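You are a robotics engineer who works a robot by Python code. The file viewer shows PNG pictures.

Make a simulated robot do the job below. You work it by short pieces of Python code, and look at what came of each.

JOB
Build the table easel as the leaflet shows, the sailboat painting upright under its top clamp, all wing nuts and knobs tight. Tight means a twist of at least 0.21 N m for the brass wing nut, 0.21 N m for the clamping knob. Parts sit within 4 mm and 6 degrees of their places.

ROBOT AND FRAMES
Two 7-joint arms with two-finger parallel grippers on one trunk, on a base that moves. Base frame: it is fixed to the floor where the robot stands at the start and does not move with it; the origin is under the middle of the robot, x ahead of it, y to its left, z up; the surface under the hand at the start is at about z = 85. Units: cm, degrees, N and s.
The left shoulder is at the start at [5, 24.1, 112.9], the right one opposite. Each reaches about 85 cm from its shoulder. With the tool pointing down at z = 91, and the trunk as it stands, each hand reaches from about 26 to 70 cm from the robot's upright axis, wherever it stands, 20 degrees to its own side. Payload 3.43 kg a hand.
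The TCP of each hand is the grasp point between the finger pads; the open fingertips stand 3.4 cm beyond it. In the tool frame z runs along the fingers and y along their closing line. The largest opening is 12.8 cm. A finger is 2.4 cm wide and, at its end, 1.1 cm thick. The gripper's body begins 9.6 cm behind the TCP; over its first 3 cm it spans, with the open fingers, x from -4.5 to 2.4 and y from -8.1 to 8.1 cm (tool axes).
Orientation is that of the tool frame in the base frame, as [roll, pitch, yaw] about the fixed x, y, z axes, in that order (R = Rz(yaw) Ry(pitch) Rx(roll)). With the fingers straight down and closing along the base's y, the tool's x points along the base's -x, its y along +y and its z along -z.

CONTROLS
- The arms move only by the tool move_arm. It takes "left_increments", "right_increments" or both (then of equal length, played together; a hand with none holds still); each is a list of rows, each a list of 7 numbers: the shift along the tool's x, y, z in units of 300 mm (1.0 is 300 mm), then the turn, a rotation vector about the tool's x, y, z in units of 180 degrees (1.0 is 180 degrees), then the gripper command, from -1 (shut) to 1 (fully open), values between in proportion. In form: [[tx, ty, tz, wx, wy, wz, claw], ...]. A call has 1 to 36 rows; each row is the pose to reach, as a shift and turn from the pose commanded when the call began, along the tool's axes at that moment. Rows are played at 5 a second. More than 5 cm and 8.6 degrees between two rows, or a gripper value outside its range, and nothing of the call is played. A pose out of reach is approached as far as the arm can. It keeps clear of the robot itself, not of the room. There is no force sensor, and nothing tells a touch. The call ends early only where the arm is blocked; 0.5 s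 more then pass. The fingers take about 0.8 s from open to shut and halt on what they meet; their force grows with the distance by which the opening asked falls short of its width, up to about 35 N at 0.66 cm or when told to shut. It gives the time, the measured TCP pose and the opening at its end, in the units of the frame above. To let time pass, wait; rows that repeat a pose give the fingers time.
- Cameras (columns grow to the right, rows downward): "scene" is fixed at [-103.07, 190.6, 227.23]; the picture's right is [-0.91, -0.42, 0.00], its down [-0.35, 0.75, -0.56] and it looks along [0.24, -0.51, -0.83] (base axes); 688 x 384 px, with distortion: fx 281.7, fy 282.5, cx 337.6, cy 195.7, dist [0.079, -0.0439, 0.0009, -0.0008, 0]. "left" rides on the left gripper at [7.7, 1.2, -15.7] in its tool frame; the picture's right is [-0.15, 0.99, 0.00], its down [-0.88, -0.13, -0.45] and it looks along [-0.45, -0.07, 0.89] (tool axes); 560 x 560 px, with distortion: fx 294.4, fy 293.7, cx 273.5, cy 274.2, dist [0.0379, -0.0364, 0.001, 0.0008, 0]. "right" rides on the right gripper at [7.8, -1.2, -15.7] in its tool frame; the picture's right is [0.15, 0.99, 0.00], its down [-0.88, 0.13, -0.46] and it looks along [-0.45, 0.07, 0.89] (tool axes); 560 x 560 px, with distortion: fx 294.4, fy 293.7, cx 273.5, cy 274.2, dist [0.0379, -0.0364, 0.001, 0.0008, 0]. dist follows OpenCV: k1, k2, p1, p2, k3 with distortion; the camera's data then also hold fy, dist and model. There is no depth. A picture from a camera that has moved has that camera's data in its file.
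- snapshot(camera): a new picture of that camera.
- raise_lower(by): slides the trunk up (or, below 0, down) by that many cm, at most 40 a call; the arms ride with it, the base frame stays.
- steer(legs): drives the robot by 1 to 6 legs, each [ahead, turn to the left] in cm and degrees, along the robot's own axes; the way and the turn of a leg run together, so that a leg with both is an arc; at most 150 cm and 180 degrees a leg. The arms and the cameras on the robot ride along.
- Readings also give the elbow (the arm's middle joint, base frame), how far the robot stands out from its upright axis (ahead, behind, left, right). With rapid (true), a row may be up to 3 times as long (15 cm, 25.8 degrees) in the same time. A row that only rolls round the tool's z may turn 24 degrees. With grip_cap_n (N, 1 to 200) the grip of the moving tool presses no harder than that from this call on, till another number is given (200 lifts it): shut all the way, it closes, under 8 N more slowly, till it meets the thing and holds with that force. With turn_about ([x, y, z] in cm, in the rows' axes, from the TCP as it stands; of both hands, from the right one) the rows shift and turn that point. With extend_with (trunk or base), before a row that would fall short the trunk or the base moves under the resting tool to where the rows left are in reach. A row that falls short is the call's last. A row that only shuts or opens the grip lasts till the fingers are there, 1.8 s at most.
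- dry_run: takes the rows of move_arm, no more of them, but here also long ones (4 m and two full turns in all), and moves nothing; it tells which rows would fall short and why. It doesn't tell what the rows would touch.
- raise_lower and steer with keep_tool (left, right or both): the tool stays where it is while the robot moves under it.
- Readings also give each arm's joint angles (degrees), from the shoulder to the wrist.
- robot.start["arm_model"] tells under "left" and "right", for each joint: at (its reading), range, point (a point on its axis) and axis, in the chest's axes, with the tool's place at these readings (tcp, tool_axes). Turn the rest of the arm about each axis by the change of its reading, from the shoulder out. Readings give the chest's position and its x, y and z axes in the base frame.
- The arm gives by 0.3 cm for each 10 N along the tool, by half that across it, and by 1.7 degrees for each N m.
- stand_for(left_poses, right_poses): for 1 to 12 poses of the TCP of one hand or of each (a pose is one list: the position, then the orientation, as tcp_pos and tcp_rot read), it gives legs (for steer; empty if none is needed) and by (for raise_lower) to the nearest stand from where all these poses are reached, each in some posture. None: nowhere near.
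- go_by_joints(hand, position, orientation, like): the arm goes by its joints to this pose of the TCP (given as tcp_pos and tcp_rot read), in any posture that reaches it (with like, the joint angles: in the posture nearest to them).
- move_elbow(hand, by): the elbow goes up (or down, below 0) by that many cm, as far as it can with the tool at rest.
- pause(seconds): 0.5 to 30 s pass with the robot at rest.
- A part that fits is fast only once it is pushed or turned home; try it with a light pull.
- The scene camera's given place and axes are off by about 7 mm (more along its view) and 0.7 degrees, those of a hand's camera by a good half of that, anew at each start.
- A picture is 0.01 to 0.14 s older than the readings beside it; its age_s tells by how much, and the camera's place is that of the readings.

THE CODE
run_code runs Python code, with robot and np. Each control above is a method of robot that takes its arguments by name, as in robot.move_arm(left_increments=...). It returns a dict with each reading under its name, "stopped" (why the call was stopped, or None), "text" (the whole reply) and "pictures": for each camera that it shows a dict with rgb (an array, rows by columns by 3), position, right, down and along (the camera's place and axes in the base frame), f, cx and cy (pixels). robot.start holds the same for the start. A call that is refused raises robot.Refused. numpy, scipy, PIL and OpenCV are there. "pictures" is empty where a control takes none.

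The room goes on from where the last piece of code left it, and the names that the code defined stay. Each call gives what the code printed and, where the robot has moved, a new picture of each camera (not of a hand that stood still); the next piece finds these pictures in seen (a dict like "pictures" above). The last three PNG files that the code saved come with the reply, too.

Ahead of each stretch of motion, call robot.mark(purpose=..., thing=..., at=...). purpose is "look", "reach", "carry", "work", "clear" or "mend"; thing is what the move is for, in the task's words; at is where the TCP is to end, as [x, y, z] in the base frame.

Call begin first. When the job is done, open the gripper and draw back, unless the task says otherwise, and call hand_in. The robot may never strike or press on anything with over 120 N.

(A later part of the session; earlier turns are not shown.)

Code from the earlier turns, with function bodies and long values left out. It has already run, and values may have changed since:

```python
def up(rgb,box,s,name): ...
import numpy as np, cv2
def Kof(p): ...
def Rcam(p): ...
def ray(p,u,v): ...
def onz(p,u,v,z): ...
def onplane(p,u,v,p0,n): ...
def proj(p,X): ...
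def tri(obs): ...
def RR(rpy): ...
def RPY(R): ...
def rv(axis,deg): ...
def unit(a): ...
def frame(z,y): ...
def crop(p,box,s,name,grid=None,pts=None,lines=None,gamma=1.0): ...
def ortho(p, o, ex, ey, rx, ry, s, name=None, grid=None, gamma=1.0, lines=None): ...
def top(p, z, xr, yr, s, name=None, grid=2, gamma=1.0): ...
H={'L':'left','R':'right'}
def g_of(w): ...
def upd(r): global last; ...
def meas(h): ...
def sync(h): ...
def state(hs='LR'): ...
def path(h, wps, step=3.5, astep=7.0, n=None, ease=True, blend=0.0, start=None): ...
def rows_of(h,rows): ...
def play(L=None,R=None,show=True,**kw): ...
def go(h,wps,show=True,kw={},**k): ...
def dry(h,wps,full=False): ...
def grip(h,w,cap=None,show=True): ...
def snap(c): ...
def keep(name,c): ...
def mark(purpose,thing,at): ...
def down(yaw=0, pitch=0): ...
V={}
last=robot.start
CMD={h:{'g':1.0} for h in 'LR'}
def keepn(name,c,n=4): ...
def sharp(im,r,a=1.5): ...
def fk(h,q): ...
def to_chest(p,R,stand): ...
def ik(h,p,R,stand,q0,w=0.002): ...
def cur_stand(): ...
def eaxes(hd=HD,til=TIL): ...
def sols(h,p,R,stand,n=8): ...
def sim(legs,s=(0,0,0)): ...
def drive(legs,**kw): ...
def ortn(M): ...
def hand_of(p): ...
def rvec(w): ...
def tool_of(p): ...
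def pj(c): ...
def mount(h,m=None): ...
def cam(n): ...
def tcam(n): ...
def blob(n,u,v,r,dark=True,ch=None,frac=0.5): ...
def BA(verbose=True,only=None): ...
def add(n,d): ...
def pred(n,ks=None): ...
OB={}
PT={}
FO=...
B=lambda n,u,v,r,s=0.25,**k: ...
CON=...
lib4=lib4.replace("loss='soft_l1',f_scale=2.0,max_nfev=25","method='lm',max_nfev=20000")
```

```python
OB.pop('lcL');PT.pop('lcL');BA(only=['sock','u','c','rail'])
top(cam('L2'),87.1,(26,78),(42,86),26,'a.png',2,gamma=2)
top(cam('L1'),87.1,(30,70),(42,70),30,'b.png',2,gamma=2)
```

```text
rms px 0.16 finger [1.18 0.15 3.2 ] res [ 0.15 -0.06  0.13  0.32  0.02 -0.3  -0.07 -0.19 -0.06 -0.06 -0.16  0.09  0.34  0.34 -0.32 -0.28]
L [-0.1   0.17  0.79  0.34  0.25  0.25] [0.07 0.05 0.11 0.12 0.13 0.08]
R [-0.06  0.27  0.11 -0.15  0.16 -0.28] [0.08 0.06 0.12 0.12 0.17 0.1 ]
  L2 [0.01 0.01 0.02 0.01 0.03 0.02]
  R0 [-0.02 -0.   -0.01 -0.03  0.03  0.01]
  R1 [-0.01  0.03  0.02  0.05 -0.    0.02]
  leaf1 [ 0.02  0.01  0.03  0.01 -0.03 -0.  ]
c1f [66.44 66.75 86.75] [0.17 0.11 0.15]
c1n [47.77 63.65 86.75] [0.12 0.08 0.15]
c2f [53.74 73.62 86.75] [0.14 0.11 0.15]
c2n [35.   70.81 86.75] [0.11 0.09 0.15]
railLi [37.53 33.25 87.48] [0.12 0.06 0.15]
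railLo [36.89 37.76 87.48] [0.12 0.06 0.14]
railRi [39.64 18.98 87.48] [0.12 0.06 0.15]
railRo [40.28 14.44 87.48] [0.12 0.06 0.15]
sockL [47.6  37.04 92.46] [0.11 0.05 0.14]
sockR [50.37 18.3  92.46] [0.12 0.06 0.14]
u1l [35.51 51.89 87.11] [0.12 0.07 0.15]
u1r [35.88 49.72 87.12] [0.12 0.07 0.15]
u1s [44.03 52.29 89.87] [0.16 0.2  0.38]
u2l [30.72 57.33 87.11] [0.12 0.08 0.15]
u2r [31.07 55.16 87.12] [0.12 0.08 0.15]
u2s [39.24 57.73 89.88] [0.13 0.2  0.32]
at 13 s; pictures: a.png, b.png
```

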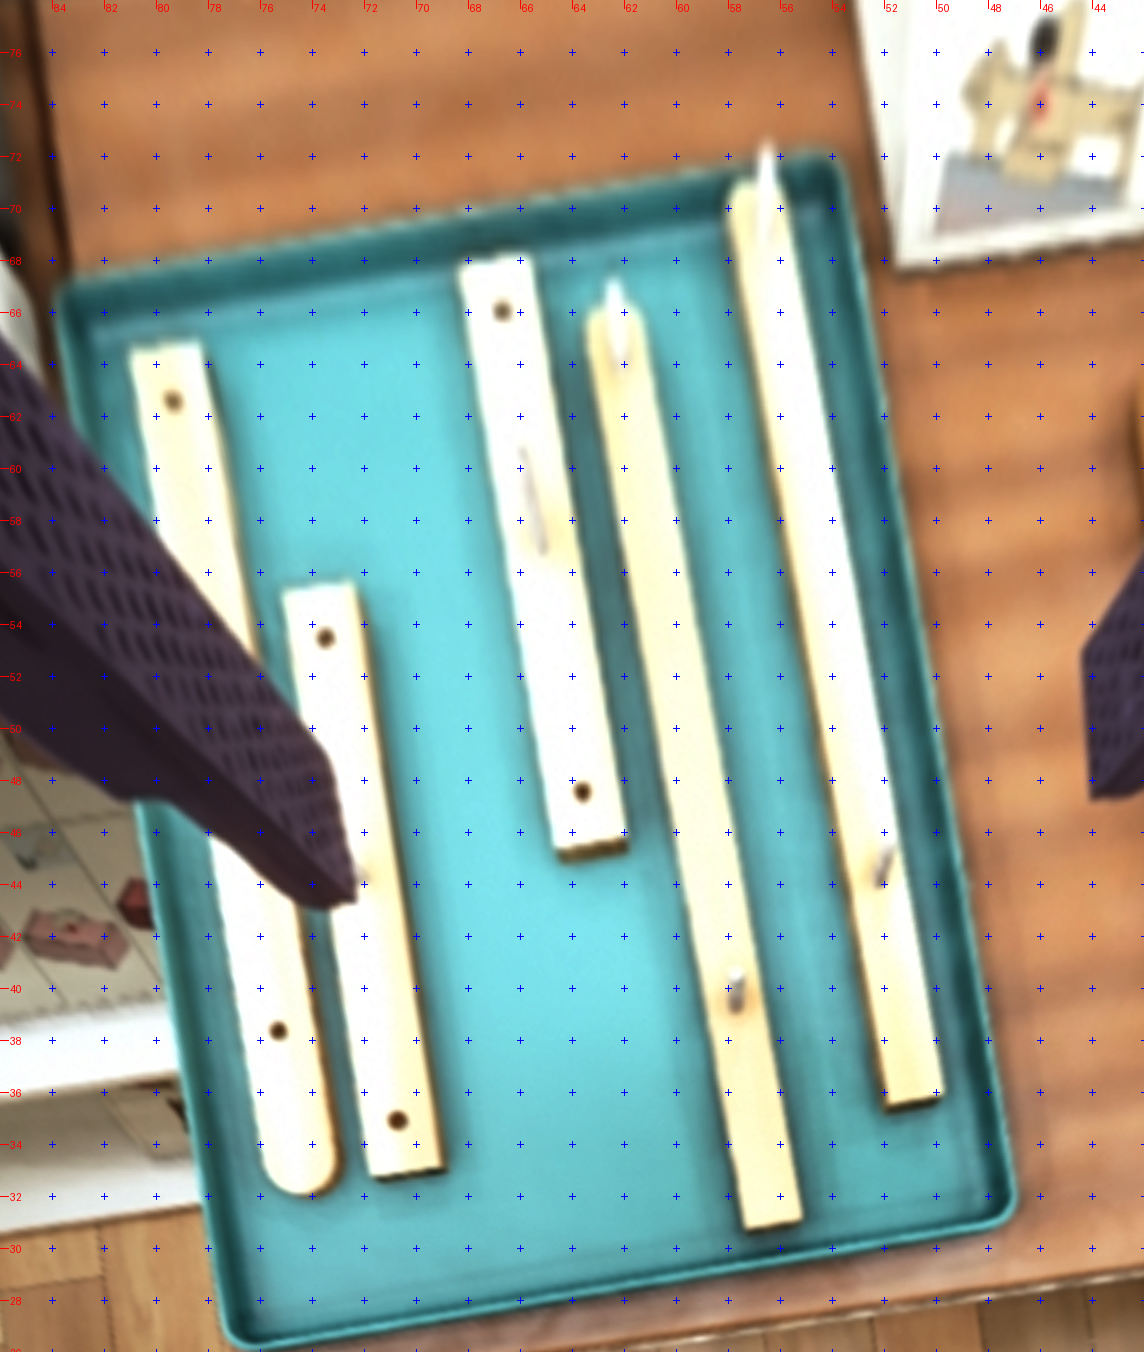

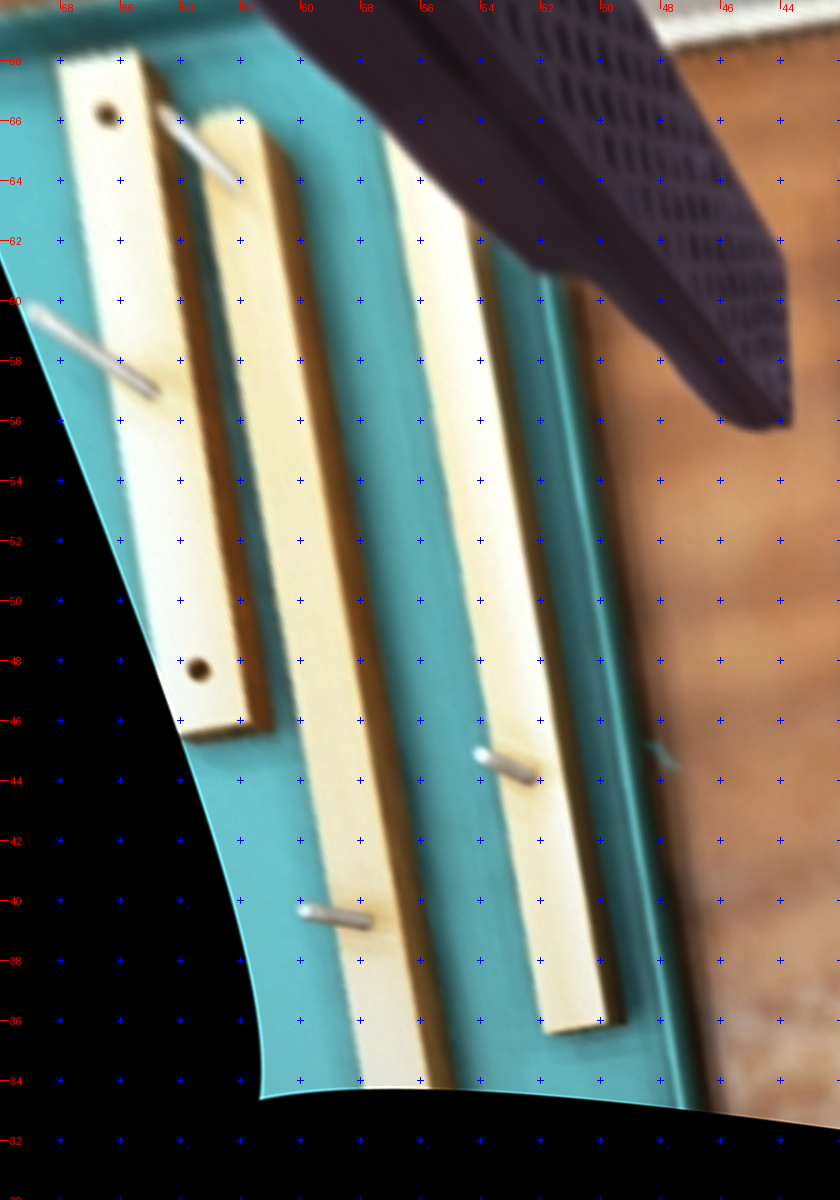

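```python
HD=8.4; TIL=12; en,ev,eu=eaxes(HD,TIL); RF=down(HD,90-TIL)
d1=unit([np.cos(np.radians(9.96)),np.sin(np.radians(9.96)),0]); b1=(PT['u1l']+PT['u1r'])/2
gp=b1+d1*12; gp[2]=89.3; print(gp)
sR=PT['sockR']; 
dry('L',[(gp+[0,0,6],down(10),0),(gp,None,None),(gp+[0,0,10],None,None),([46,40,108],down(9,40),None),(sR+eu*14-en*3,RF,None),(sR+eu*7-en*3,RF,None)])
dry('R',[([45,-6,108],down(8.4,15),1)])
def follow(h,rows,q=None,st=None):
    q=np.array(last[H[h]+'_joint angles']) if q is None else q
    for p,R,g in rows:
        q,e=ik(h,p,R,st or cur_stand(),q); print(p.round(1),q.round(0),round(e,2))
    return q
follow('L',path('L',[(gp+[0,0,6],down(10),0),(gp,None,None),(gp+[0,0,10],None,None),([46,40,108],down(9,40),None),(sR+eu*14-en*3,RF,None),(sR+eu*7-en*3,RF,None)],step=8,astep=15,ease=False));
```

```text
[47.52 52.88 89.3 ]
left hand would fall short: row 1, 2, 3, 5, 6 (row 1: joint 1, 2 at its end (1 is at the shoulder); short by 1.7 cm and 1.0 degrees; another posture of the arm reaches the last pose; with extend_with the robot looks for a place from which the rows are in reach)
every row is in reach
[ 39.5  56.2 104.3] [-45. 135.  54.  93. 116. -82.  38.] 0.0
[44.6 54.1 98.6] [-57. 145.  54.  80. 118. -79.  36.] 0.0
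[47.5 52.9 92. ] [-66. 147.  55.  77. 115. -73.  36.] 1.81
[47.5 52.9 94.5] [-66. 147.  59.  75. 114. -78.  36.] 1.43
[ 47.3  51.  100.6] [-66. 147.  71.  76. 107. -86.  41.] 0.04
[ 46.7  46.2 103.8] [-60. 145.  72.  94.  97. -78.  58.] 0.0
[ 46.2  41.5 107. ] [-56. 147.  74. 106.  84. -74.  75.] 0.0
[ 47.1  34.6 107.7] [-66. 147.  84. 117.  61. -79.  88.] 3.53
[ 48.6  26.9 107.3] [-66. 147.  78. 124.  44. -73.  97.] 9.73
[ 50.2  19.2 106.8] [-66. 147.  73. 127.  27. -68. 104.] 16.61
[48.9 18.1 99.9] [-66. 147.  65. 130.  20. -66. 111.] 18.98
at 13 s; pictures: scene
```

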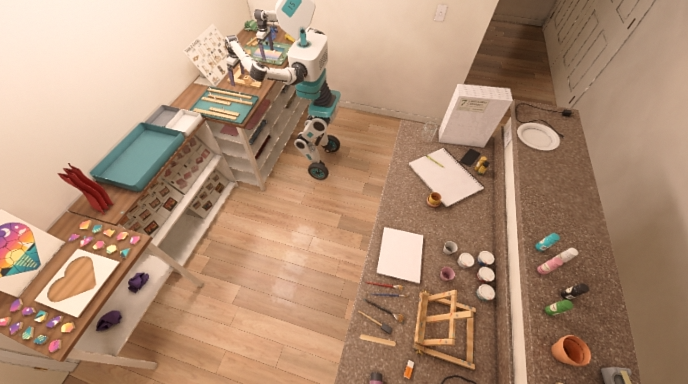

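```python
def world(h,q,st=None):
    x,y,hd,z=st or cur_stand(); Rz=rv([0,0,1],hd); p,R,pts=fk(h,q); return Rz@p+[x,y,z],Rz@R,pts@Rz.T+[x,y,z]
def jpath(h,q1,n=8):
    q0=np.array(last[H[h]+'_joint angles'])
    for t in np.linspace(0,1,n+1):
        p,R,pts=world(h,q0+(q1-q0)*t); print(' ',p.round(0),'z',R[:,2].round(2),'elb',pts[3].round(0),'wr',pts[5].round(0))
qL,e=ik('L',gp+[0,0,11],down(10),cur_stand(),np.array([110,40,-112,81,103,-79,38.])); print(qL,e); jpath('L',qL)
for tg,Rr in [([45,-6,108],down(8.4,15)),([47,-4,110],down(8.4,35))]:
    qR,e=ik('R',tg,Rr,cur_stand(),np.array([90,35,-90,90,80,-85,30.])); print(qR,e); jpath('R',qR)
```

```text
[ 112.03   30.39 -109.08   66.09  110.25  -91.03   34.4 ] 0.0005167317137261201
  [ 34.  58. 110.] z [ 0.18  0.03 -0.98] elb [  4.  72. 128.] wr [ 30.  58. 133.]
  [ 31.  69. 110.] z [ 0.23 -0.03 -0.97] elb [ -3.  74. 125.] wr [ 26.  70. 133.]
  [ 28.  75. 106.] z [ 0.28 -0.18 -0.94] elb [ -7.  76. 120.] wr [ 22.  79. 128.]
  [ 28.  75. 100.] z [ 0.29 -0.36 -0.89] elb [ -7.  77. 113.] wr [ 22.  84. 121.]
  [32. 71. 95.] z [ 0.24 -0.52 -0.82] elb [ -3.  77. 108.] wr [ 26.  83. 114.]
  [37. 63. 92.] z [ 0.13 -0.6  -0.79] elb [  4.  75. 107.] wr [ 34.  78. 111.]
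  [41. 56. 92.] z [ 0.   -0.54 -0.84] elb [ 11.  72. 109.] wr [ 41.  69. 112.]
  [44. 52. 95.] z [-0.06 -0.33 -0.94] elb [ 17.  69. 115.] wr [ 46.  60. 117.]
  [ 48.  53. 100.] z [ 0.  0. -1.] elb [ 19.  64. 123.] wr [ 48.  53. 124.]
[ 106.99   65.05  -77.38  104.03   94.43 -103.75   39.51] 0.00044754136596327317
  [ 31.  25. 111.] z [-0.  0. -1.] elb [ 33.  -2. 122.] wr [ 31.  25. 135.]
  [ 25.  32. 115.] z [-0.36  0.43 -0.83] elb [ 32.  -5. 121.] wr [ 34.  22. 135.]
  [ 24.  36. 125.] z [-0.51  0.77 -0.38] elb [ 32.  -9. 121.] wr [ 36.  18. 134.]
  [ 30.  36. 137.] z [-0.32  0.94  0.12] elb [ 31. -12. 121.] wr [ 37.  14. 134.]
  [ 42.  31. 143.] z [0.15 0.9  0.41] elb [ 29. -16. 120.] wr [ 39.  10. 134.]
  [ 55.  22. 141.] z [0.65 0.69 0.31] elb [ 28. -19. 120.] wr [ 39.   6. 133.]
  [ 61.  11. 130.] z [ 0.9   0.42 -0.12] elb [ 26. -22. 119.] wr [ 40.   1. 133.]
  [ 57.   2. 117.] z [ 0.74  0.19 -0.64] elb [ 23. -24. 118.] wr [ 39.  -3. 132.]
  [ 45.  -6. 108.] z [ 0.26  0.04 -0.97] elb [ 21. -27. 118.] wr [ 39.  -7. 131.]
[105.38  70.73 -74.43 117.2   83.   -90.19  45.5 ] 0.0006195595507392032
  [ 31.  25. 111.] z [-0.  0. -1.] elb [ 33.  -2. 122.] wr [ 31.  25. 135.]
  [ 25.  31. 114.] z [-0.33  0.4  -0.85] elb [ 32.  -6. 121.] wr [ 33.  21. 134.]
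  [ 23.  34. 123.] z [-0.51  0.73 -0.46] elb [ 32. -10. 121.] wr [ 35.  17. 134.]
  [ 26.  35. 134.] z [-0.4   0.91  0.02] elb [ 31. -14. 121.] wr [ 36.  13. 134.]
  [ 36.  31. 141.] z [-0.02  0.93  0.36] elb [ 29. -17. 120.] wr [ 36.   9. 133.]
  [ 47.  24. 141.] z [0.47 0.79 0.39] elb [ 27. -20. 119.] wr [ 36.   5. 132.]
  [ 55.  14. 134.] z [0.83 0.56 0.09] elb [ 24. -24. 118.] wr [ 36.   1. 131.]
  [ 55.   5. 121.] z [ 0.87  0.3  -0.39] elb [ 21. -26. 118.] wr [ 35.  -3. 130.]
  [ 47.  -4. 110.] z [ 0.57  0.08 -0.82] elb [ 18. -28. 117.] wr [ 34.  -6. 129.]
at 13 s; pictures: none, as the robot has not moved
```

```python
def joints(h,p,R,like=None):
    kw={} if like is None else {'like':[float(a) for a in like]}
    r=upd(robot.go_by_joints(hand=H[h],position=[float(a) for a in p],orientation=[float(a) for a in RPY(R)],**kw))
    if r['stopped']: print(r['text']); sync(h)
    else: CMD[h].update(p=np.array(p,float),R=R)
    state(h); return r
_keep=keep
def keep(name,c):
    p=_keep(name,c)
    if c!='scene':
        h='L' if c=='left' else 'R'; p['cp'],p['cR']=CMD[h]['p'].copy(),CMD[h]['R'].copy(); p['w']=last[H[h]+'_gripper_width']
    return p
tg=[51,-4,110]; Rr=down(8.4,22)
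qR,e=ik('R',tg,Rr,cur_stand(),np.array([90,35,-90,90,80,-85,30.])); print(qR,e)
mark('clear','room for the upright',tg)
try:
    joints('R',tg,Rr,qR)
    keepn('R2','right',4)
except robot.Refused as ex: print('refused',ex)
```

```text
[107.15  58.33 -77.75  95.56  88.26 -98.3   36.74] 0.0003004612034587883
R pos [ 50.99  -4.01 109.98] rot [ 179.8   22.  -171.6] w 12.82 | meas-cmd [-0.01 -0.01 -0.02] [0.18 0.03 0.07] 
   q [105.7, 57.7, -75.7, 95.1, 87.6, -98.9, 36.5] elbow [23.21, -24.42, 118.12]
t 18.4 stopped None base [-5.79, 21.58, 8.3] chest [-5.74, 21.12, 112.77]
means [160.2, 156.4, 172.6, 161.6]
at 18 s; pictures: scene, right
```

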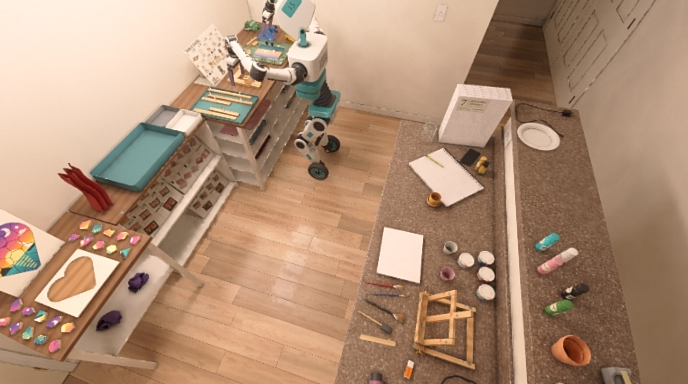

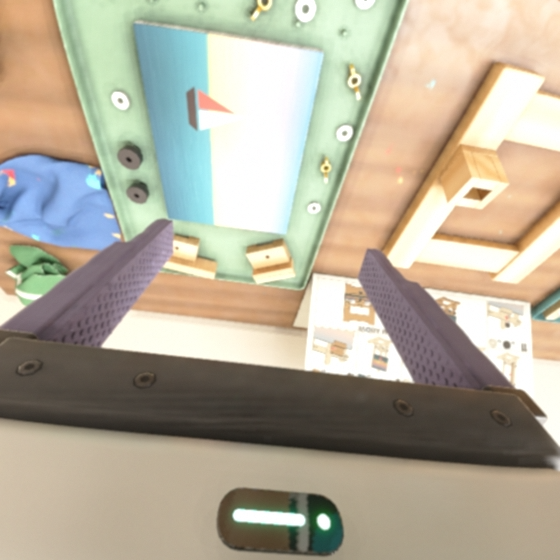

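```python
tg=gp+[0,0,16.5]
qL,e=ik('L',tg,down(10),cur_stand(),np.array([112,40,-112,75,108,-90,34.])); print(qL,e)
mark('reach','upright',gp)
joints('L',tg,down(10),qL)
keepn('L3','left',4)
dry('L',[(gp+[0,0,4],down(10),0),(gp,None,None),(gp+[0,0,10],None,None),([46,40,108],down(9,40),None),(sR+eu*14-en*3,RF,None),(sR+eu*7-en*3,RF,None)])
```

```text
[ 116.26   27.82 -107.79   59.85  112.37  -97.46   31.56] 0.0005232432908788578
L pos [ 47.46  52.88 105.73] rot [-180.    0. -170.] w 12.81 | meas-cmd [-0.06 -0.   -0.07] [-0. -0. -0.] 
   q [113.7, 29.1, -102.5, 61.0, 108.3, -99.4, 33.0] elbow [19.6, 62.79, 123.67]
t 24.1 stopped None base [-5.79, 21.58, 8.3] chest [-5.66, 21.3, 113.05]
means [160.7, 154.4, 177.2, 177.6]
every row is in reach
at 24 s; pictures: scene, left
```

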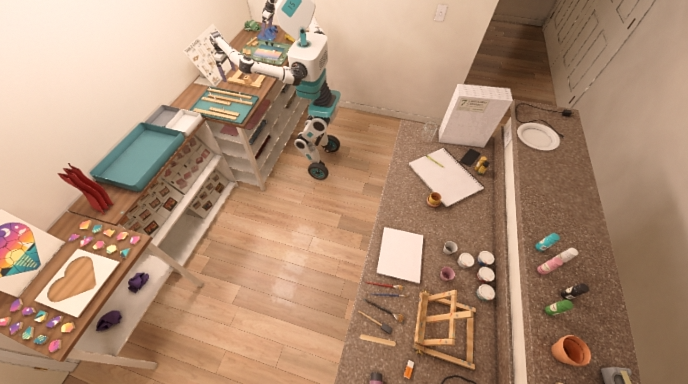

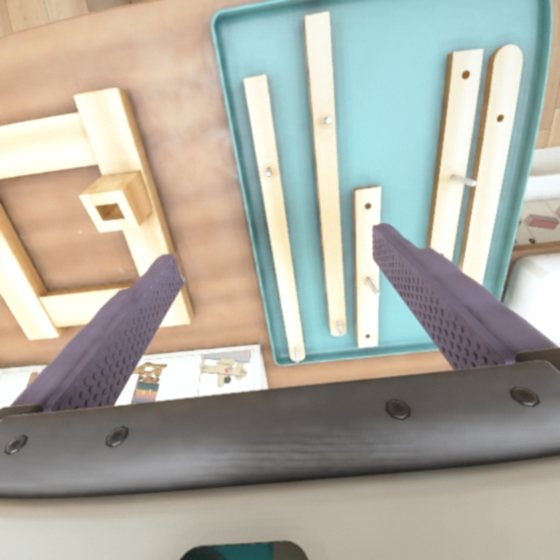

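```python
pr=pred('L3'); print({k:v.round(1).tolist() for k,v in pr.items()})
crop(V['L3'],(200,0,540,230),4.2,'a.png',10,pts=pr.values(),gamma=2)
pr2=pred('R2'); print({k:v.round(1).tolist() for k,v in pr2.items()})
crop(V['R2'],(290,40,560,370),4.2,'b.png',10,pts=pr2.values(),gamma=2)
crop(V['L3'],(0,70,260,400),4,'c.png',10,pts=pr.values(),gamma=2)
```

```text
{'bLi': [157.9, 326.5], 'bLo': [190.5, 323.3], 'bRi': [59.0, 336.9], 'bRo': [29.0, 339.6], 'c1f': [367.1, 335.7], 'c1n': [367.3, 206.0], 'c2f': [440.0, 255.7], 'c2n': [464.8, 75.2], 'railLi': [73.3, 94.8], 'railLo': [118.2, 87.8], 'sLfi': [78.1, 194.7], 'sLfo': [121.7, 189.2], 'sockL': [109.8, 211.6], 'spot1': [79.3, 231.2], 'spot2': [119.3, 269.1], 'u1l': [266.3, 74.9], 'u1r': [243.5, 78.9], 'u1s': [268.4, 173.7], 'u2l': [329.3, 12.1], 'u2r': [304.2, 16.2], 'u2s': [328.3, 120.7], 'la3': [65.0, 368.8], 'la4': [29.7, 371.6], 'lab': [43.9, 379.7], 'lk': [226.5, 379.2]}
{'bLi': [489.5, 279.9], 'bLo': [514.8, 283.5], 'bRi': [406.7, 268.7], 'bRo': [380.0, 264.9], 'c2n': [450.1, 251.3], 'railRi': [543.6, 78.9], 'railRo': [502.1, 67.6], 'sRbo': [444.6, 204.3], 'sRfi': [507.5, 184.6], 'sRfo': [470.1, 177.8], 'sockR': [476.0, 194.7], 'spot1': [508.6, 196.9], 'spot2': [500.0, 231.6], 'u2l': [358.3, 255.2], 'u2r': [417.8, 238.6], 'lK': [505.2, 344.5], 'la1': [344.8, 321.8], 'la2': [373.3, 324.6], 'la3': [376.9, 287.8], 'la4': [346.3, 283.7], 'lab': [361.5, 293.5], 'lcR': [313.3, 273.5], 'lk': [505.8, 324.5], 'lsun': [444.0, 320.4]}
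at 24 s; pictures: a.png, b.png, c.png
```

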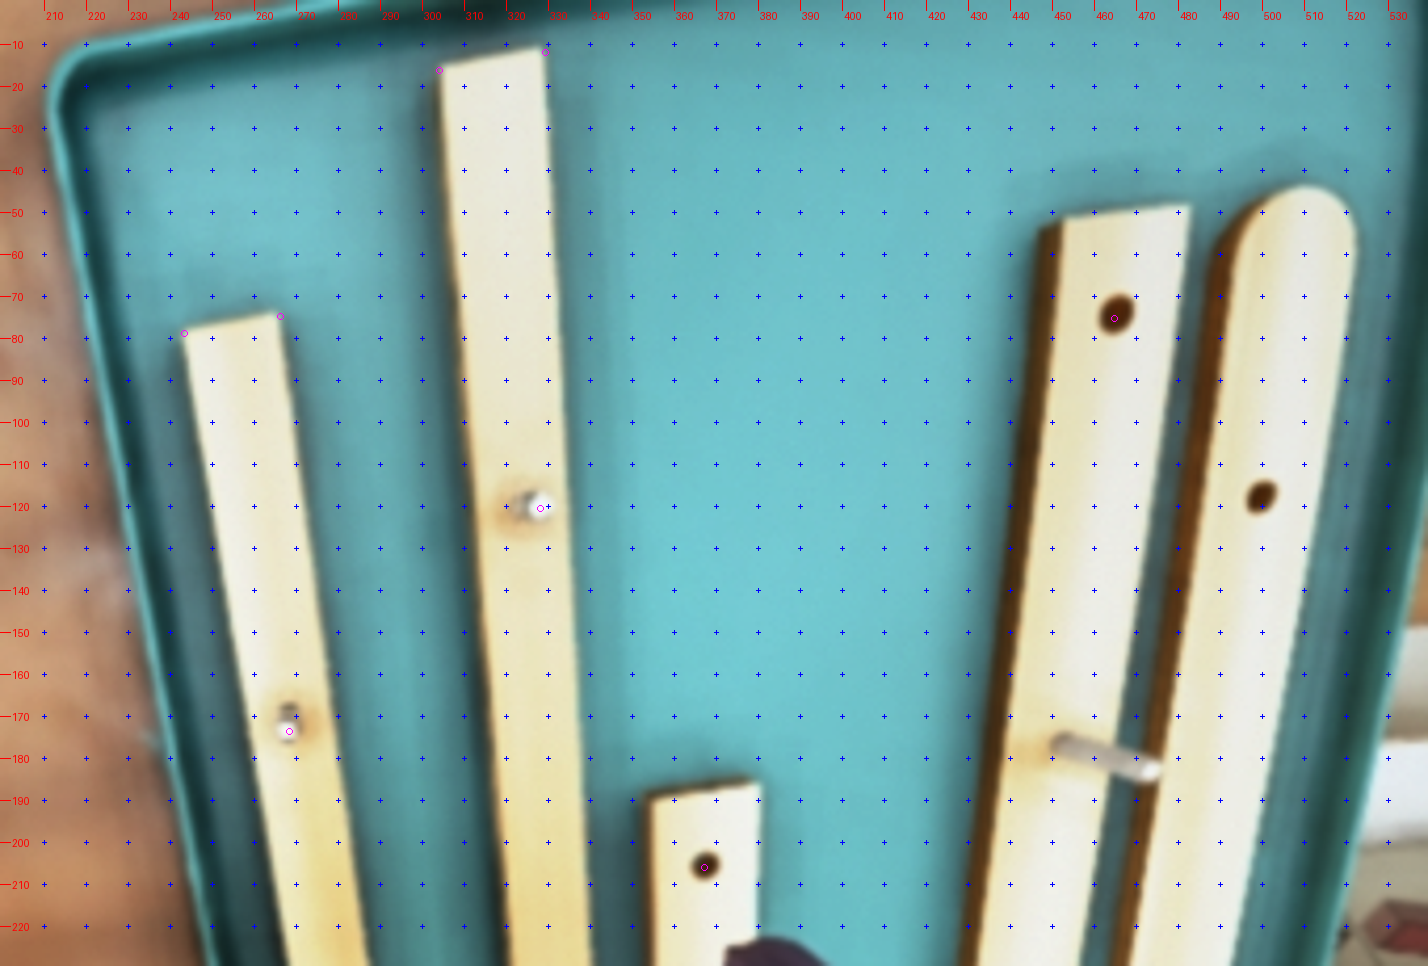

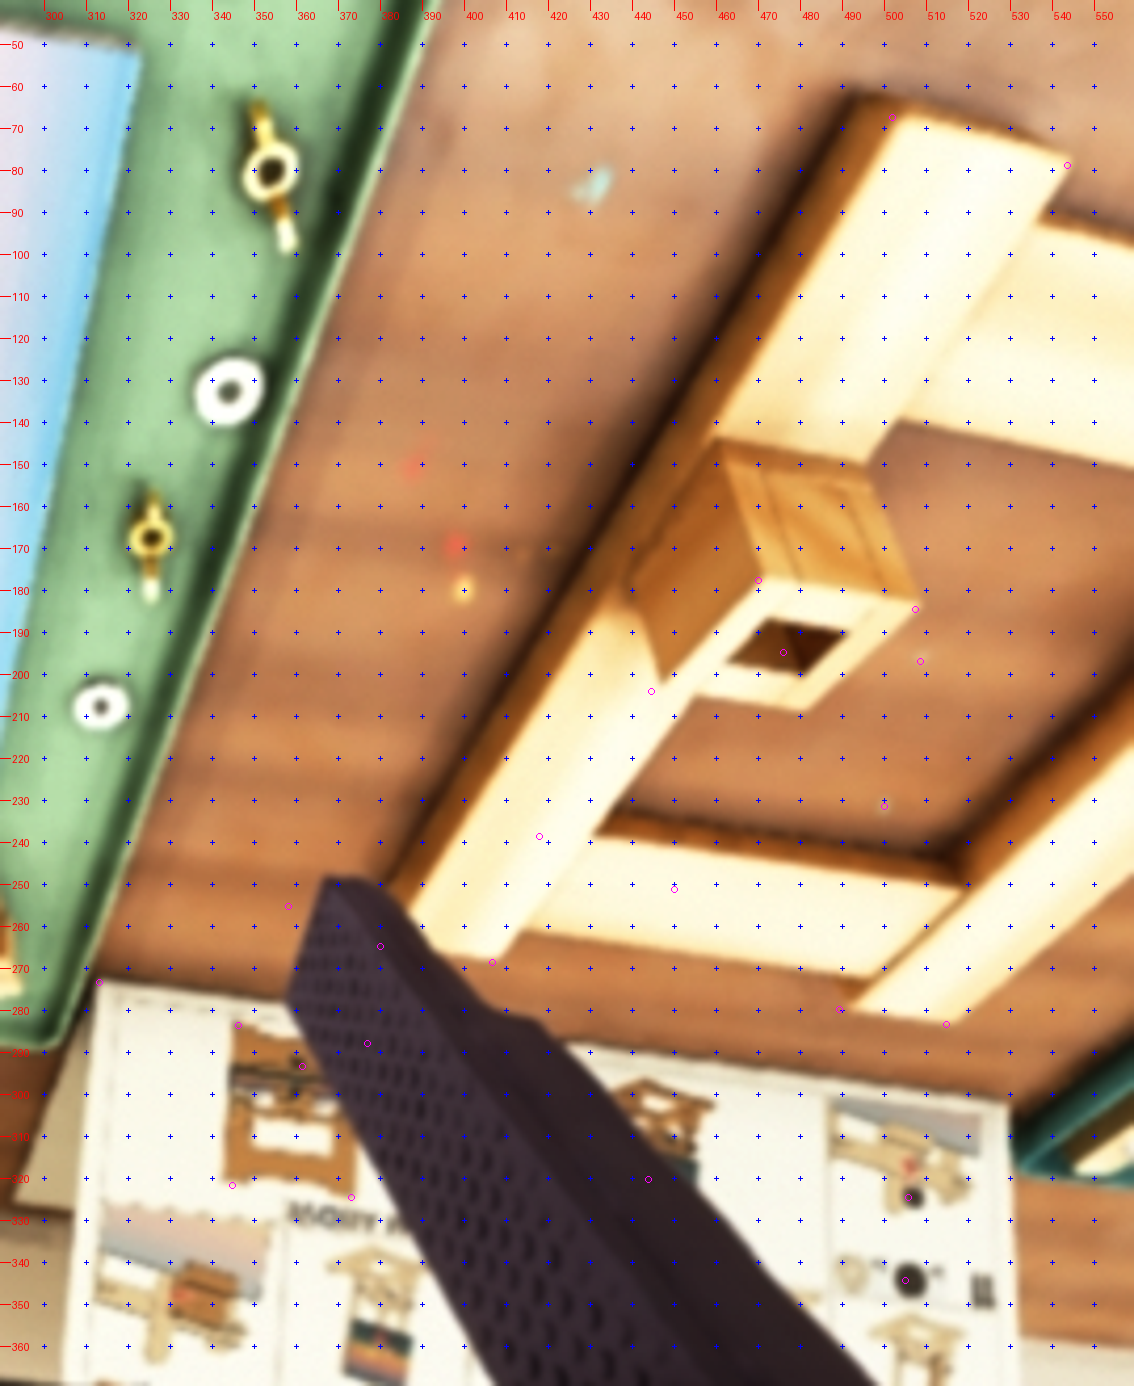

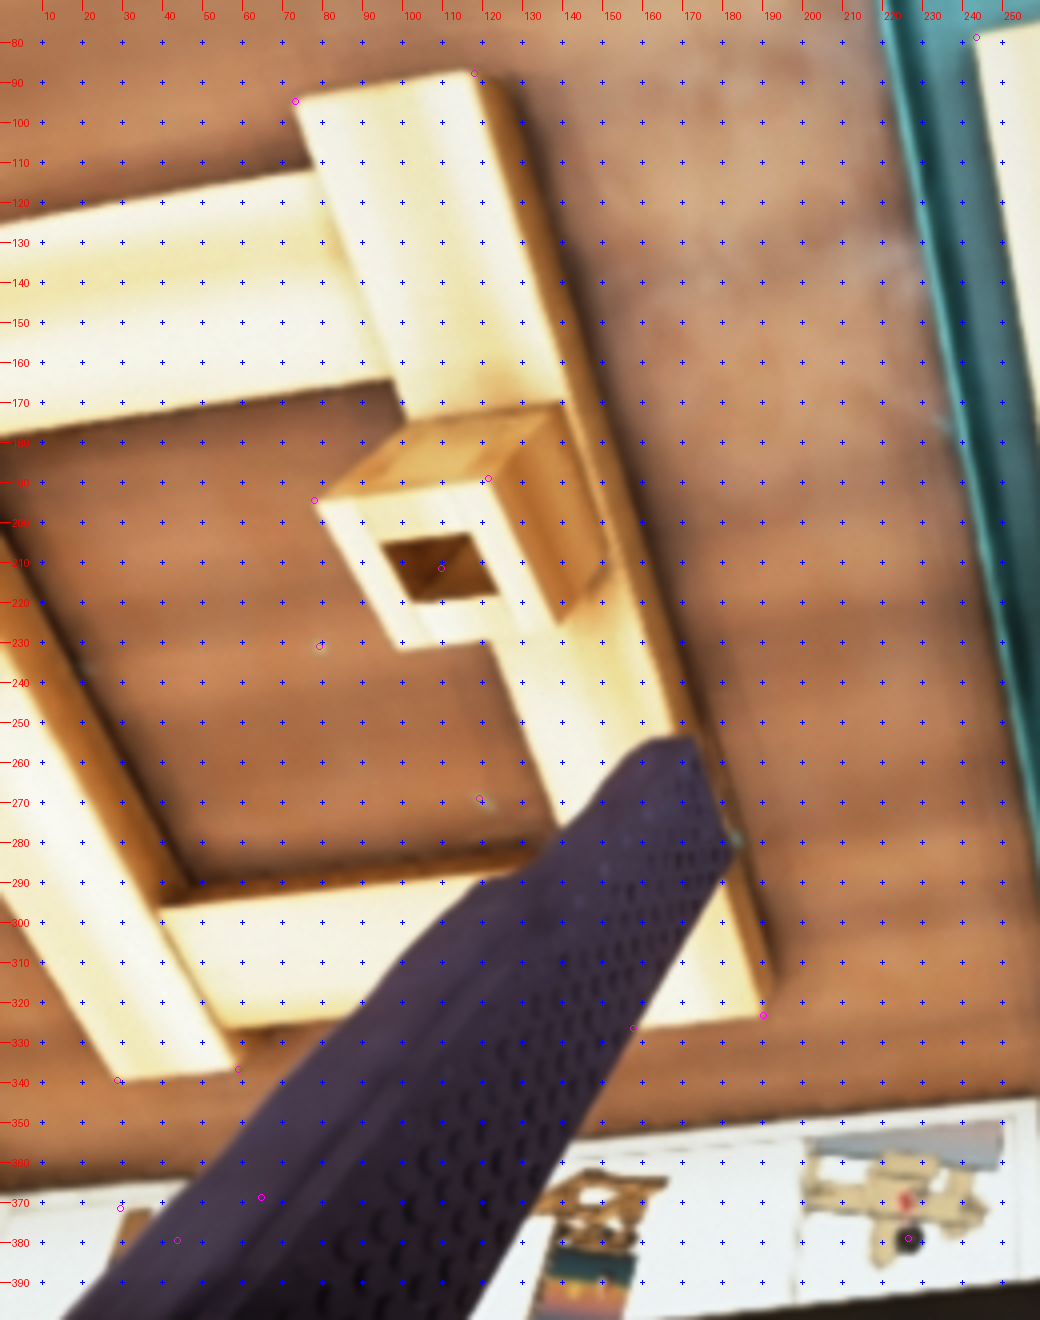

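```python
add('L3',{'u1l':(266.3,73.8),'u1r':(243.3,77.8),'u2l':(329,10.5),'u2r':(304.3,15),'u1s':B('L3',268.3,173.5,5,.4,dark=False,ch=[0,0,1]),'u2s':B('L3',328.3,120.3,5,.4,dark=False,ch=[0,0,1]),
 'c1n':B('L3',367.5,205.7,7),'c1f':B('L3',367.1,335.7,5),'c2n':B('L3',465.3,74.3,8),'mn':B('L3',500,117.7,7),'sockL':B('L3',109.7,211.5,19),'railLi':(73,94.2),'railLo':(118,86.7),'sLfi':(78,194.3),'sLfo':(121.7,188.8),
 'bRo':(29,339.8),'bRi':(59.3,337),'bLo':(190.3,323.2),'lk':B('L3',226.5,379.3,6)})
add('L2',{'mn':B('L2',404,189.3,6),'mf':B('L2',392,322,4)}); add('L0',{'mf':(556.5,309,.4)})
add('R2',{'sockR':B('R2',476.5,193.5,17),'railRo':(503.7,66),'railRi':(544.7,77),'sRfo':(470.5,176.7),'sRfi':(509,183),'bRi':(407,268),'bLi':(490,279.5),'bLo':(515.3,283),'lk':B('R2',507,324.5,4.5),'lK':B('R2',506,344.5,7),'lcR':(313,273),'la1':(343,320.5)})
BA(only=['sock','u','c','m'])
b1=(PT['u1l']+PT['u1r'])/2
gp=b1+d1*12; gp[2]=PT['u1l'][2]-1.5+0.3+3.4; print(gp)
go('L',[(gp+[0,0,9],down(10),g_of(3.3)),(gp+[0,0,2.2],None,None)])
keepn('L4','left',4)
crop(V['L4'],(170,0,400,400),3.4,'a.png',10,pts=pred('L4').values(),gamma=1.5)
```

```text
rms px 0.17 finger [1.17 0.11 3.16] res [ 0.11 -0.08  0.09  0.26  0.13 -0.17  0.07 -0.09  0.01 -0.15 -0.1   0.04  0.24  0.3  -0.39 -0.29]
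L [-0.11  0.14  0.86  0.26  0.15  0.27] [0.07 0.04 0.09 0.09 0.1  0.07]
R [-0.11  0.29  0.2  -0.12  0.11 -0.24] [0.07 0.04 0.1  0.09 0.13 0.07]
  R0 [-0.03  0.01 -0.01  0.    0.05  0.03]
  R1 [-0.02  0.04  0.02  0.07  0.01  0.02]
  R2 [ 0.06  0.    0.01 -0.03 -0.05 -0.05]
  leaf1 [ 0.01 -0.01  0.03  0.   -0.02 -0.01]
c1f [66.53 66.78 86.77] [0.12 0.08 0.12]
c1n [47.83 63.67 86.77] [0.09 0.06 0.12]
c2f [53.81 73.65 86.77] [0.11 0.09 0.12]
c2n [35.06 70.83 86.77] [0.09 0.07 0.12]
mf [63.23 79.7  86.57] [0.2  0.16 0.2 ]
mn [38.62 75.57 86.55] [0.09 0.09 0.14]
sockL [47.67 37.05 92.4 ] [0.08 0.04 0.1 ]
sockR [50.4  18.32 92.4 ] [0.09 0.04 0.1 ]
u1l [35.57 51.91 87.11] [0.09 0.05 0.11]
u1r [35.94 49.74 87.12] [0.09 0.05 0.11]
u1s [44.08 52.24 89.97] [0.09 0.06 0.14]
u2l [30.77 57.34 87.12] [0.09 0.06 0.12]
u2r [31.13 55.18 87.12] [0.09 0.05 0.12]
u2s [39.3  57.77 89.85] [0.09 0.06 0.14]
[47.57 52.9  89.31]
L pos [47.49 52.97 91.65] rot [ 179.9   -0.1 -170.1] w 3.35 | meas-cmd [-0.08  0.07  0.14] [ 0.08  0.12 -0.1 ] 
   q [101.4, 33.0, -105.7, 70.1, 102.1, -84.6, 37.0] elbow [20.16, 64.7, 117.53]
t 26.0 stopped None base [-5.79, 21.58, 8.3] chest [-5.7, 21.34, 112.85]
means [170.0, 170.0, 163.5, 175.1]
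at 26 s; pictures: scene, left, a.png
```

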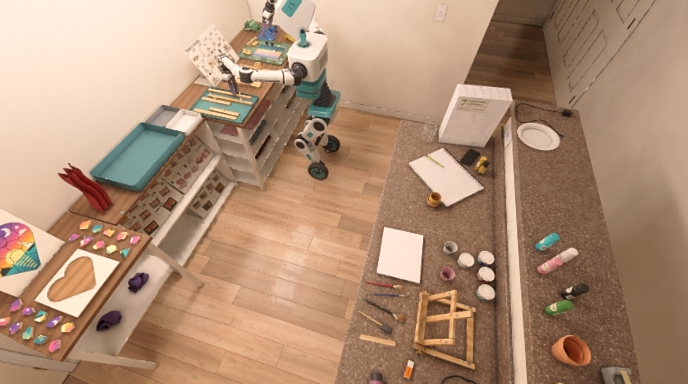

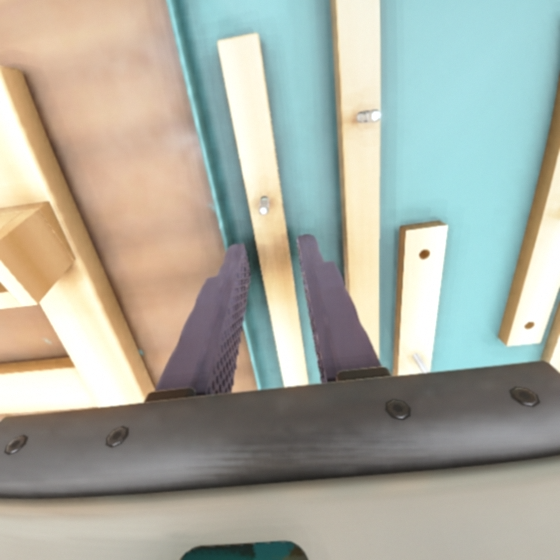

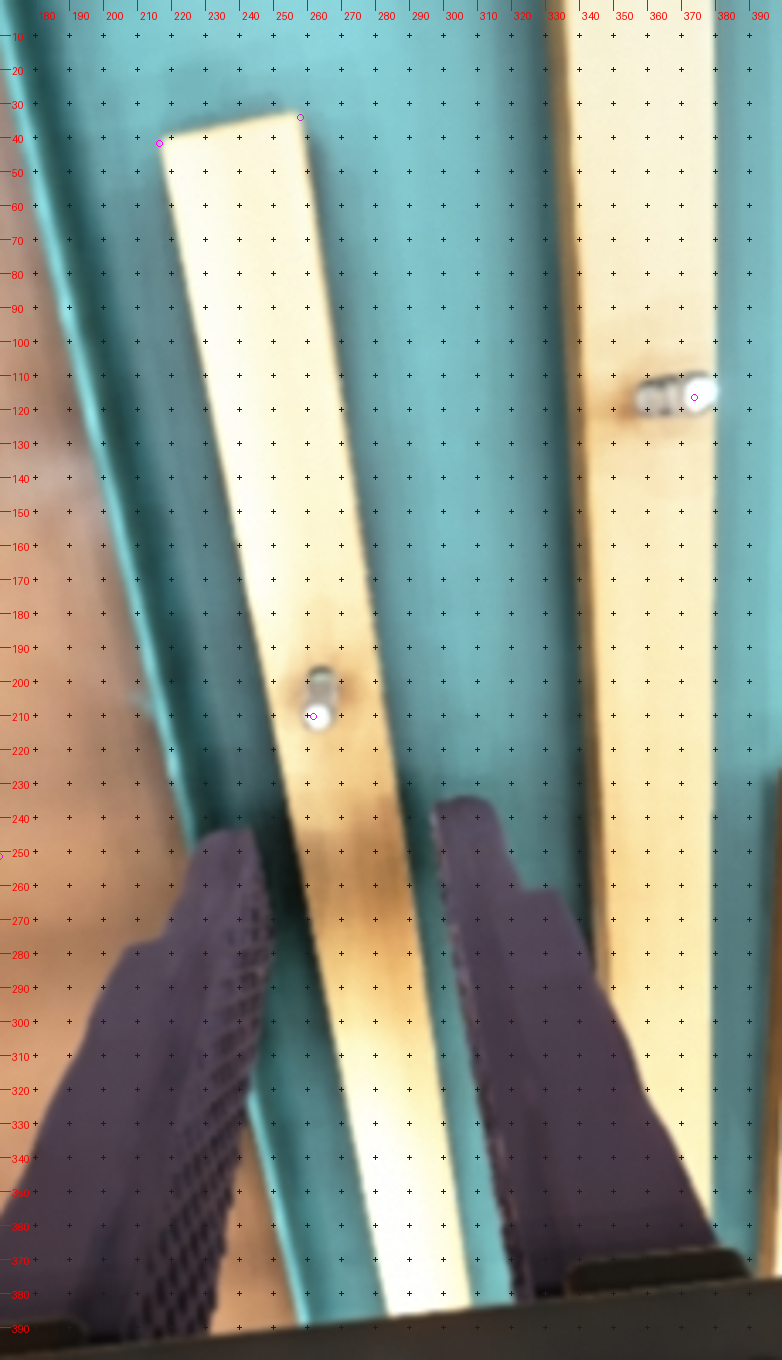

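```python
add('L4',{'u1l':(258.7,32.2),'u1r':(216.7,40),'u1s':B('L4',263,210.3,7,.4,dark=False,ch=[0,0,1]),'u2s':(375.3,115,.5),'c1n':B('L4',424,254,9),'c2f':B('L4',529,325,7)})
FO+=[('L',3.35,1,1,297.2,235.5),('L',3.35,1,-1,243.8,243),('L',3.35,-1,-1,250.5,274.5)]
BA(only=['sock','u','c'])
b1=(PT['u1l']+PT['u1r'])/2
gp=b1+d1*12; gp[2]=PT['u1l'][2]-1.5+0.3+3.4; print(gp)
go('L',[(gp,None,g_of(2.95))],n=3)
grip('L',0)
keepn('L5','left',4)
crop(V['L5'],(170,0,400,400),3.4,'a.png',10,pts=pred('L5').values(),gamma=1.5)
```

```text
rms px 0.17 finger [1.16 0.06 3.04] res [ 0.18 -0.1   0.15  0.21  0.26 -0.16  0.18 -0.08 -0.04 -0.15 -0.14  0.01  0.25  0.32 -0.39 -0.28 -0.06 -0.06 -0.1   0.06 -0.12  0.09]
L [-0.16  0.1   0.87  0.21  0.14  0.27] [0.04 0.03 0.08 0.08 0.09 0.07]
R [-0.15  0.29  0.22 -0.15  0.1  -0.25] [0.05 0.04 0.09 0.09 0.12 0.07]
  R0 [-0.03  0.01 -0.01  0.01  0.06  0.03]
  R1 [-0.01  0.04  0.02  0.07  0.    0.02]
  R2 [ 0.05  0.01  0.01 -0.03 -0.04 -0.05]
  leaf1 [ 0.    0.    0.02  0.02 -0.01 -0.01]
c1f [66.52 66.78 86.87] [0.09 0.07 0.11]
c1n [47.85 63.66 86.87] [0.06 0.05 0.11]
c2f [53.84 73.64 86.87] [0.07 0.08 0.11]
c2n [35.1  70.81 86.87] [0.06 0.06 0.11]
sockL [47.71 37.07 92.42] [0.05 0.03 0.09]
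sockR [50.44 18.34 92.42] [0.06 0.04 0.09]
u1l [35.61 51.92 87.18] [0.05 0.04 0.1 ]
u1r [35.97 49.74 87.19] [0.05 0.04 0.1 ]
u1s [44.12 52.27 90.  ] [0.05 0.04 0.12]
u2l [30.82 57.34 87.19] [0.06 0.05 0.1 ]
u2r [31.18 55.19 87.2 ] [0.06 0.05 0.1 ]
u2s [39.33 57.76 89.94] [0.05 0.05 0.13]
[47.61 52.91 89.38]
L pos [47.53 52.77 89.32] rot [ 179.9   -0.1 -170.1] w 2.91 | meas-cmd [-0.08 -0.14 -0.06] [ 0.08  0.12 -0.1 ] 
   q [99.6, 32.9, -107.1, 70.3, 101.6, -81.8, 37.2] elbow [20.09, 64.6, 117.11]
t 27.1 stopped None base [-5.79, 21.58, 8.3] chest [-5.73, 21.29, 112.9]
L pos [47.54 52.78 89.32] rot [ 179.9    0.  -170.1] w 2.1 | meas-cmd [-0.07 -0.13 -0.06] [ 0.1   0.02 -0.1 ] 
   q [99.5, 32.9, -107.0, 70.3, 101.6, -81.8, 37.2] elbow [20.09, 64.6, 117.11]
t 27.9 stopped None base [-5.79, 21.58, 8.3] chest [-5.73, 21.29, 112.9]
means [168.0, 176.9, 167.4, 171.8]
at 28 s; pictures: scene, left, a.png
```

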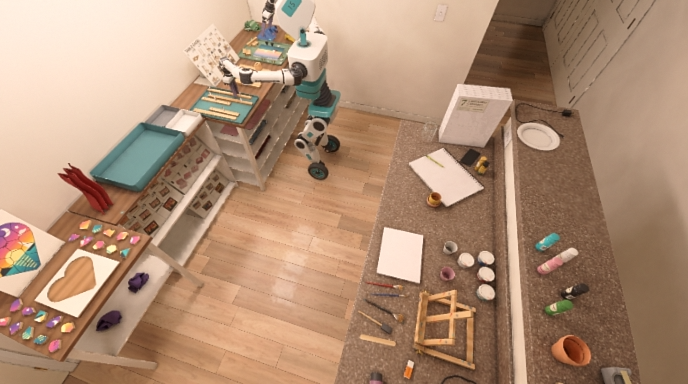

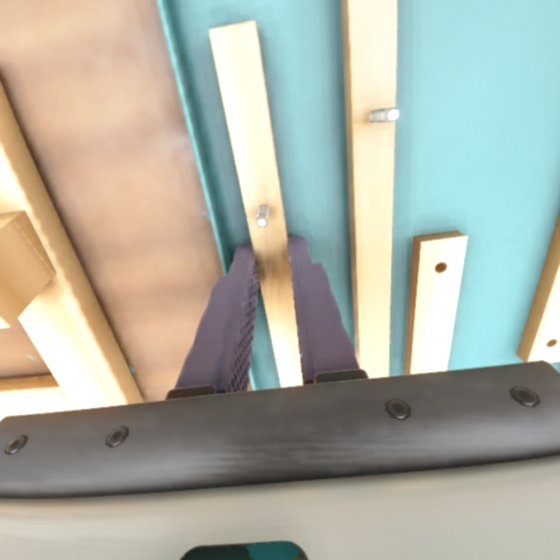

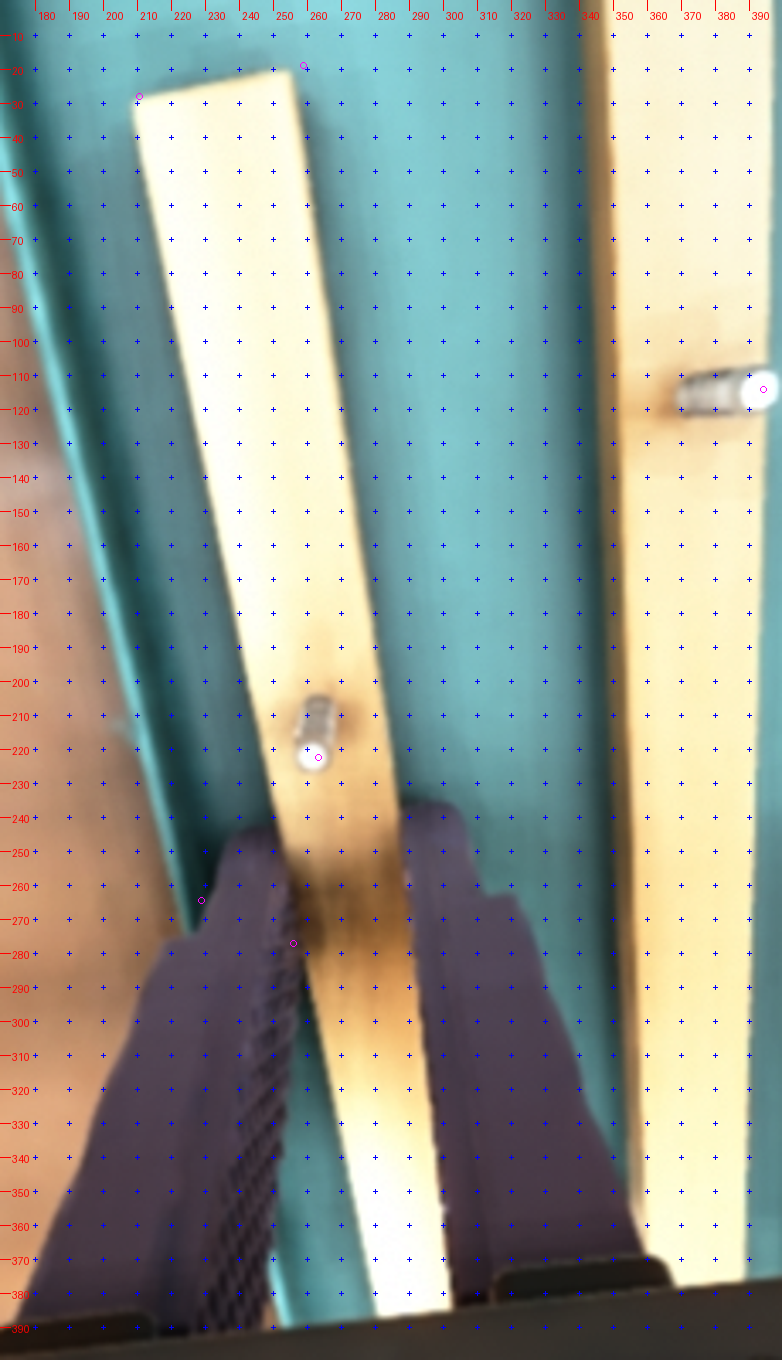

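```python
add('L5',{'u2s':B('L5',392.5,114.3,9,.4,dark=False,ch=[0,0,1]),'c1n':B('L5',440.5,267,10),'c2f':B('L5',551.5,343,7)})
BA(only=['sock'])
c5=cam('L5'); zt=c5['tp'][2]-PT['u1l'][2]; print('top face in tool z',zt)
t5=tcam('L5'); print(onz(t5,208.7,28.5,zt),onz(t5,255.3,19.5,zt),onz(t5,280,387,zt),onz(t5,302.5,385,zt))
sR=PT['sockR']
tg=sR+eu*(12+2.5)-en*2.92
mark('carry','upright',sR+eu*6-en*2.92)
p0=CMD['L']['p']
go('L',[(p0+[0,0,4],down(10,3),None),(p0+[-1,-1,13],down(10,28),None),([47,40,110],down(9,58),None),([49.5,25,109.5],RF,None),(tg,RF,None)],blend=0.8)
keepn('L6','left',4); keepn('R2b','right',4)
crop(V['L6'],(130,0,560,250),3.2,'a.png',10,pts=pred('L6').values(),gamma=1.5)
```

```text
rms px 0.17 finger [1.16 0.06 3.04] res [ 0.18 -0.09  0.15  0.22  0.26 -0.16  0.18 -0.09 -0.03 -0.15 -0.14  0.01  0.26  0.32 -0.38 -0.28 -0.07 -0.06 -0.11  0.06 -0.13  0.09]
L [-0.16  0.11  0.86  0.22  0.14  0.27] [0.04 0.03 0.08 0.08 0.09 0.07]
R [-0.15  0.29  0.21 -0.15  0.1  -0.25] [0.05 0.04 0.09 0.09 0.12 0.07]
  R0 [-0.03  0.01 -0.01  0.01  0.06  0.03]
  R1 [-0.01  0.04  0.02  0.07  0.    0.02]
  R2 [ 0.05  0.01  0.01 -0.03 -0.04 -0.05]
  leaf1 [ 0.    0.    0.02  0.02 -0.01 -0.01]
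sockL [47.71 37.06 92.42] [0.05 0.03 0.09]
sockR [50.44 18.34 92.43] [0.06 0.03 0.09]
top face in tool z 2.1687263682340188
[11.91 -1.12  2.17] [11.9   1.02  2.17] [-11.06  -1.12   2.17] [-11.1    0.68   2.17]
L pos [ 50.57  18.1  107.27] rot [ 179.1   77.8 -172.5] w 2.1 | meas-cmd [-0.02 -0.26  0.05] [ 0.16  0.22 -0.02] 
   q [111.3, -9.8, -108.6, 94.4, 34.6, -91.4, 113.2] elbow [25.15, 42.99, 123.08]
t 31.9 stopped None base [-5.79, 21.58, 8.3] chest [-5.71, 21.22, 112.73]
means [147.0, 176.7, 165.1, 172.6]
means [156.7, 157.9, 141.6, 147.4]
at 32 s; pictures: scene, left, a.png
```

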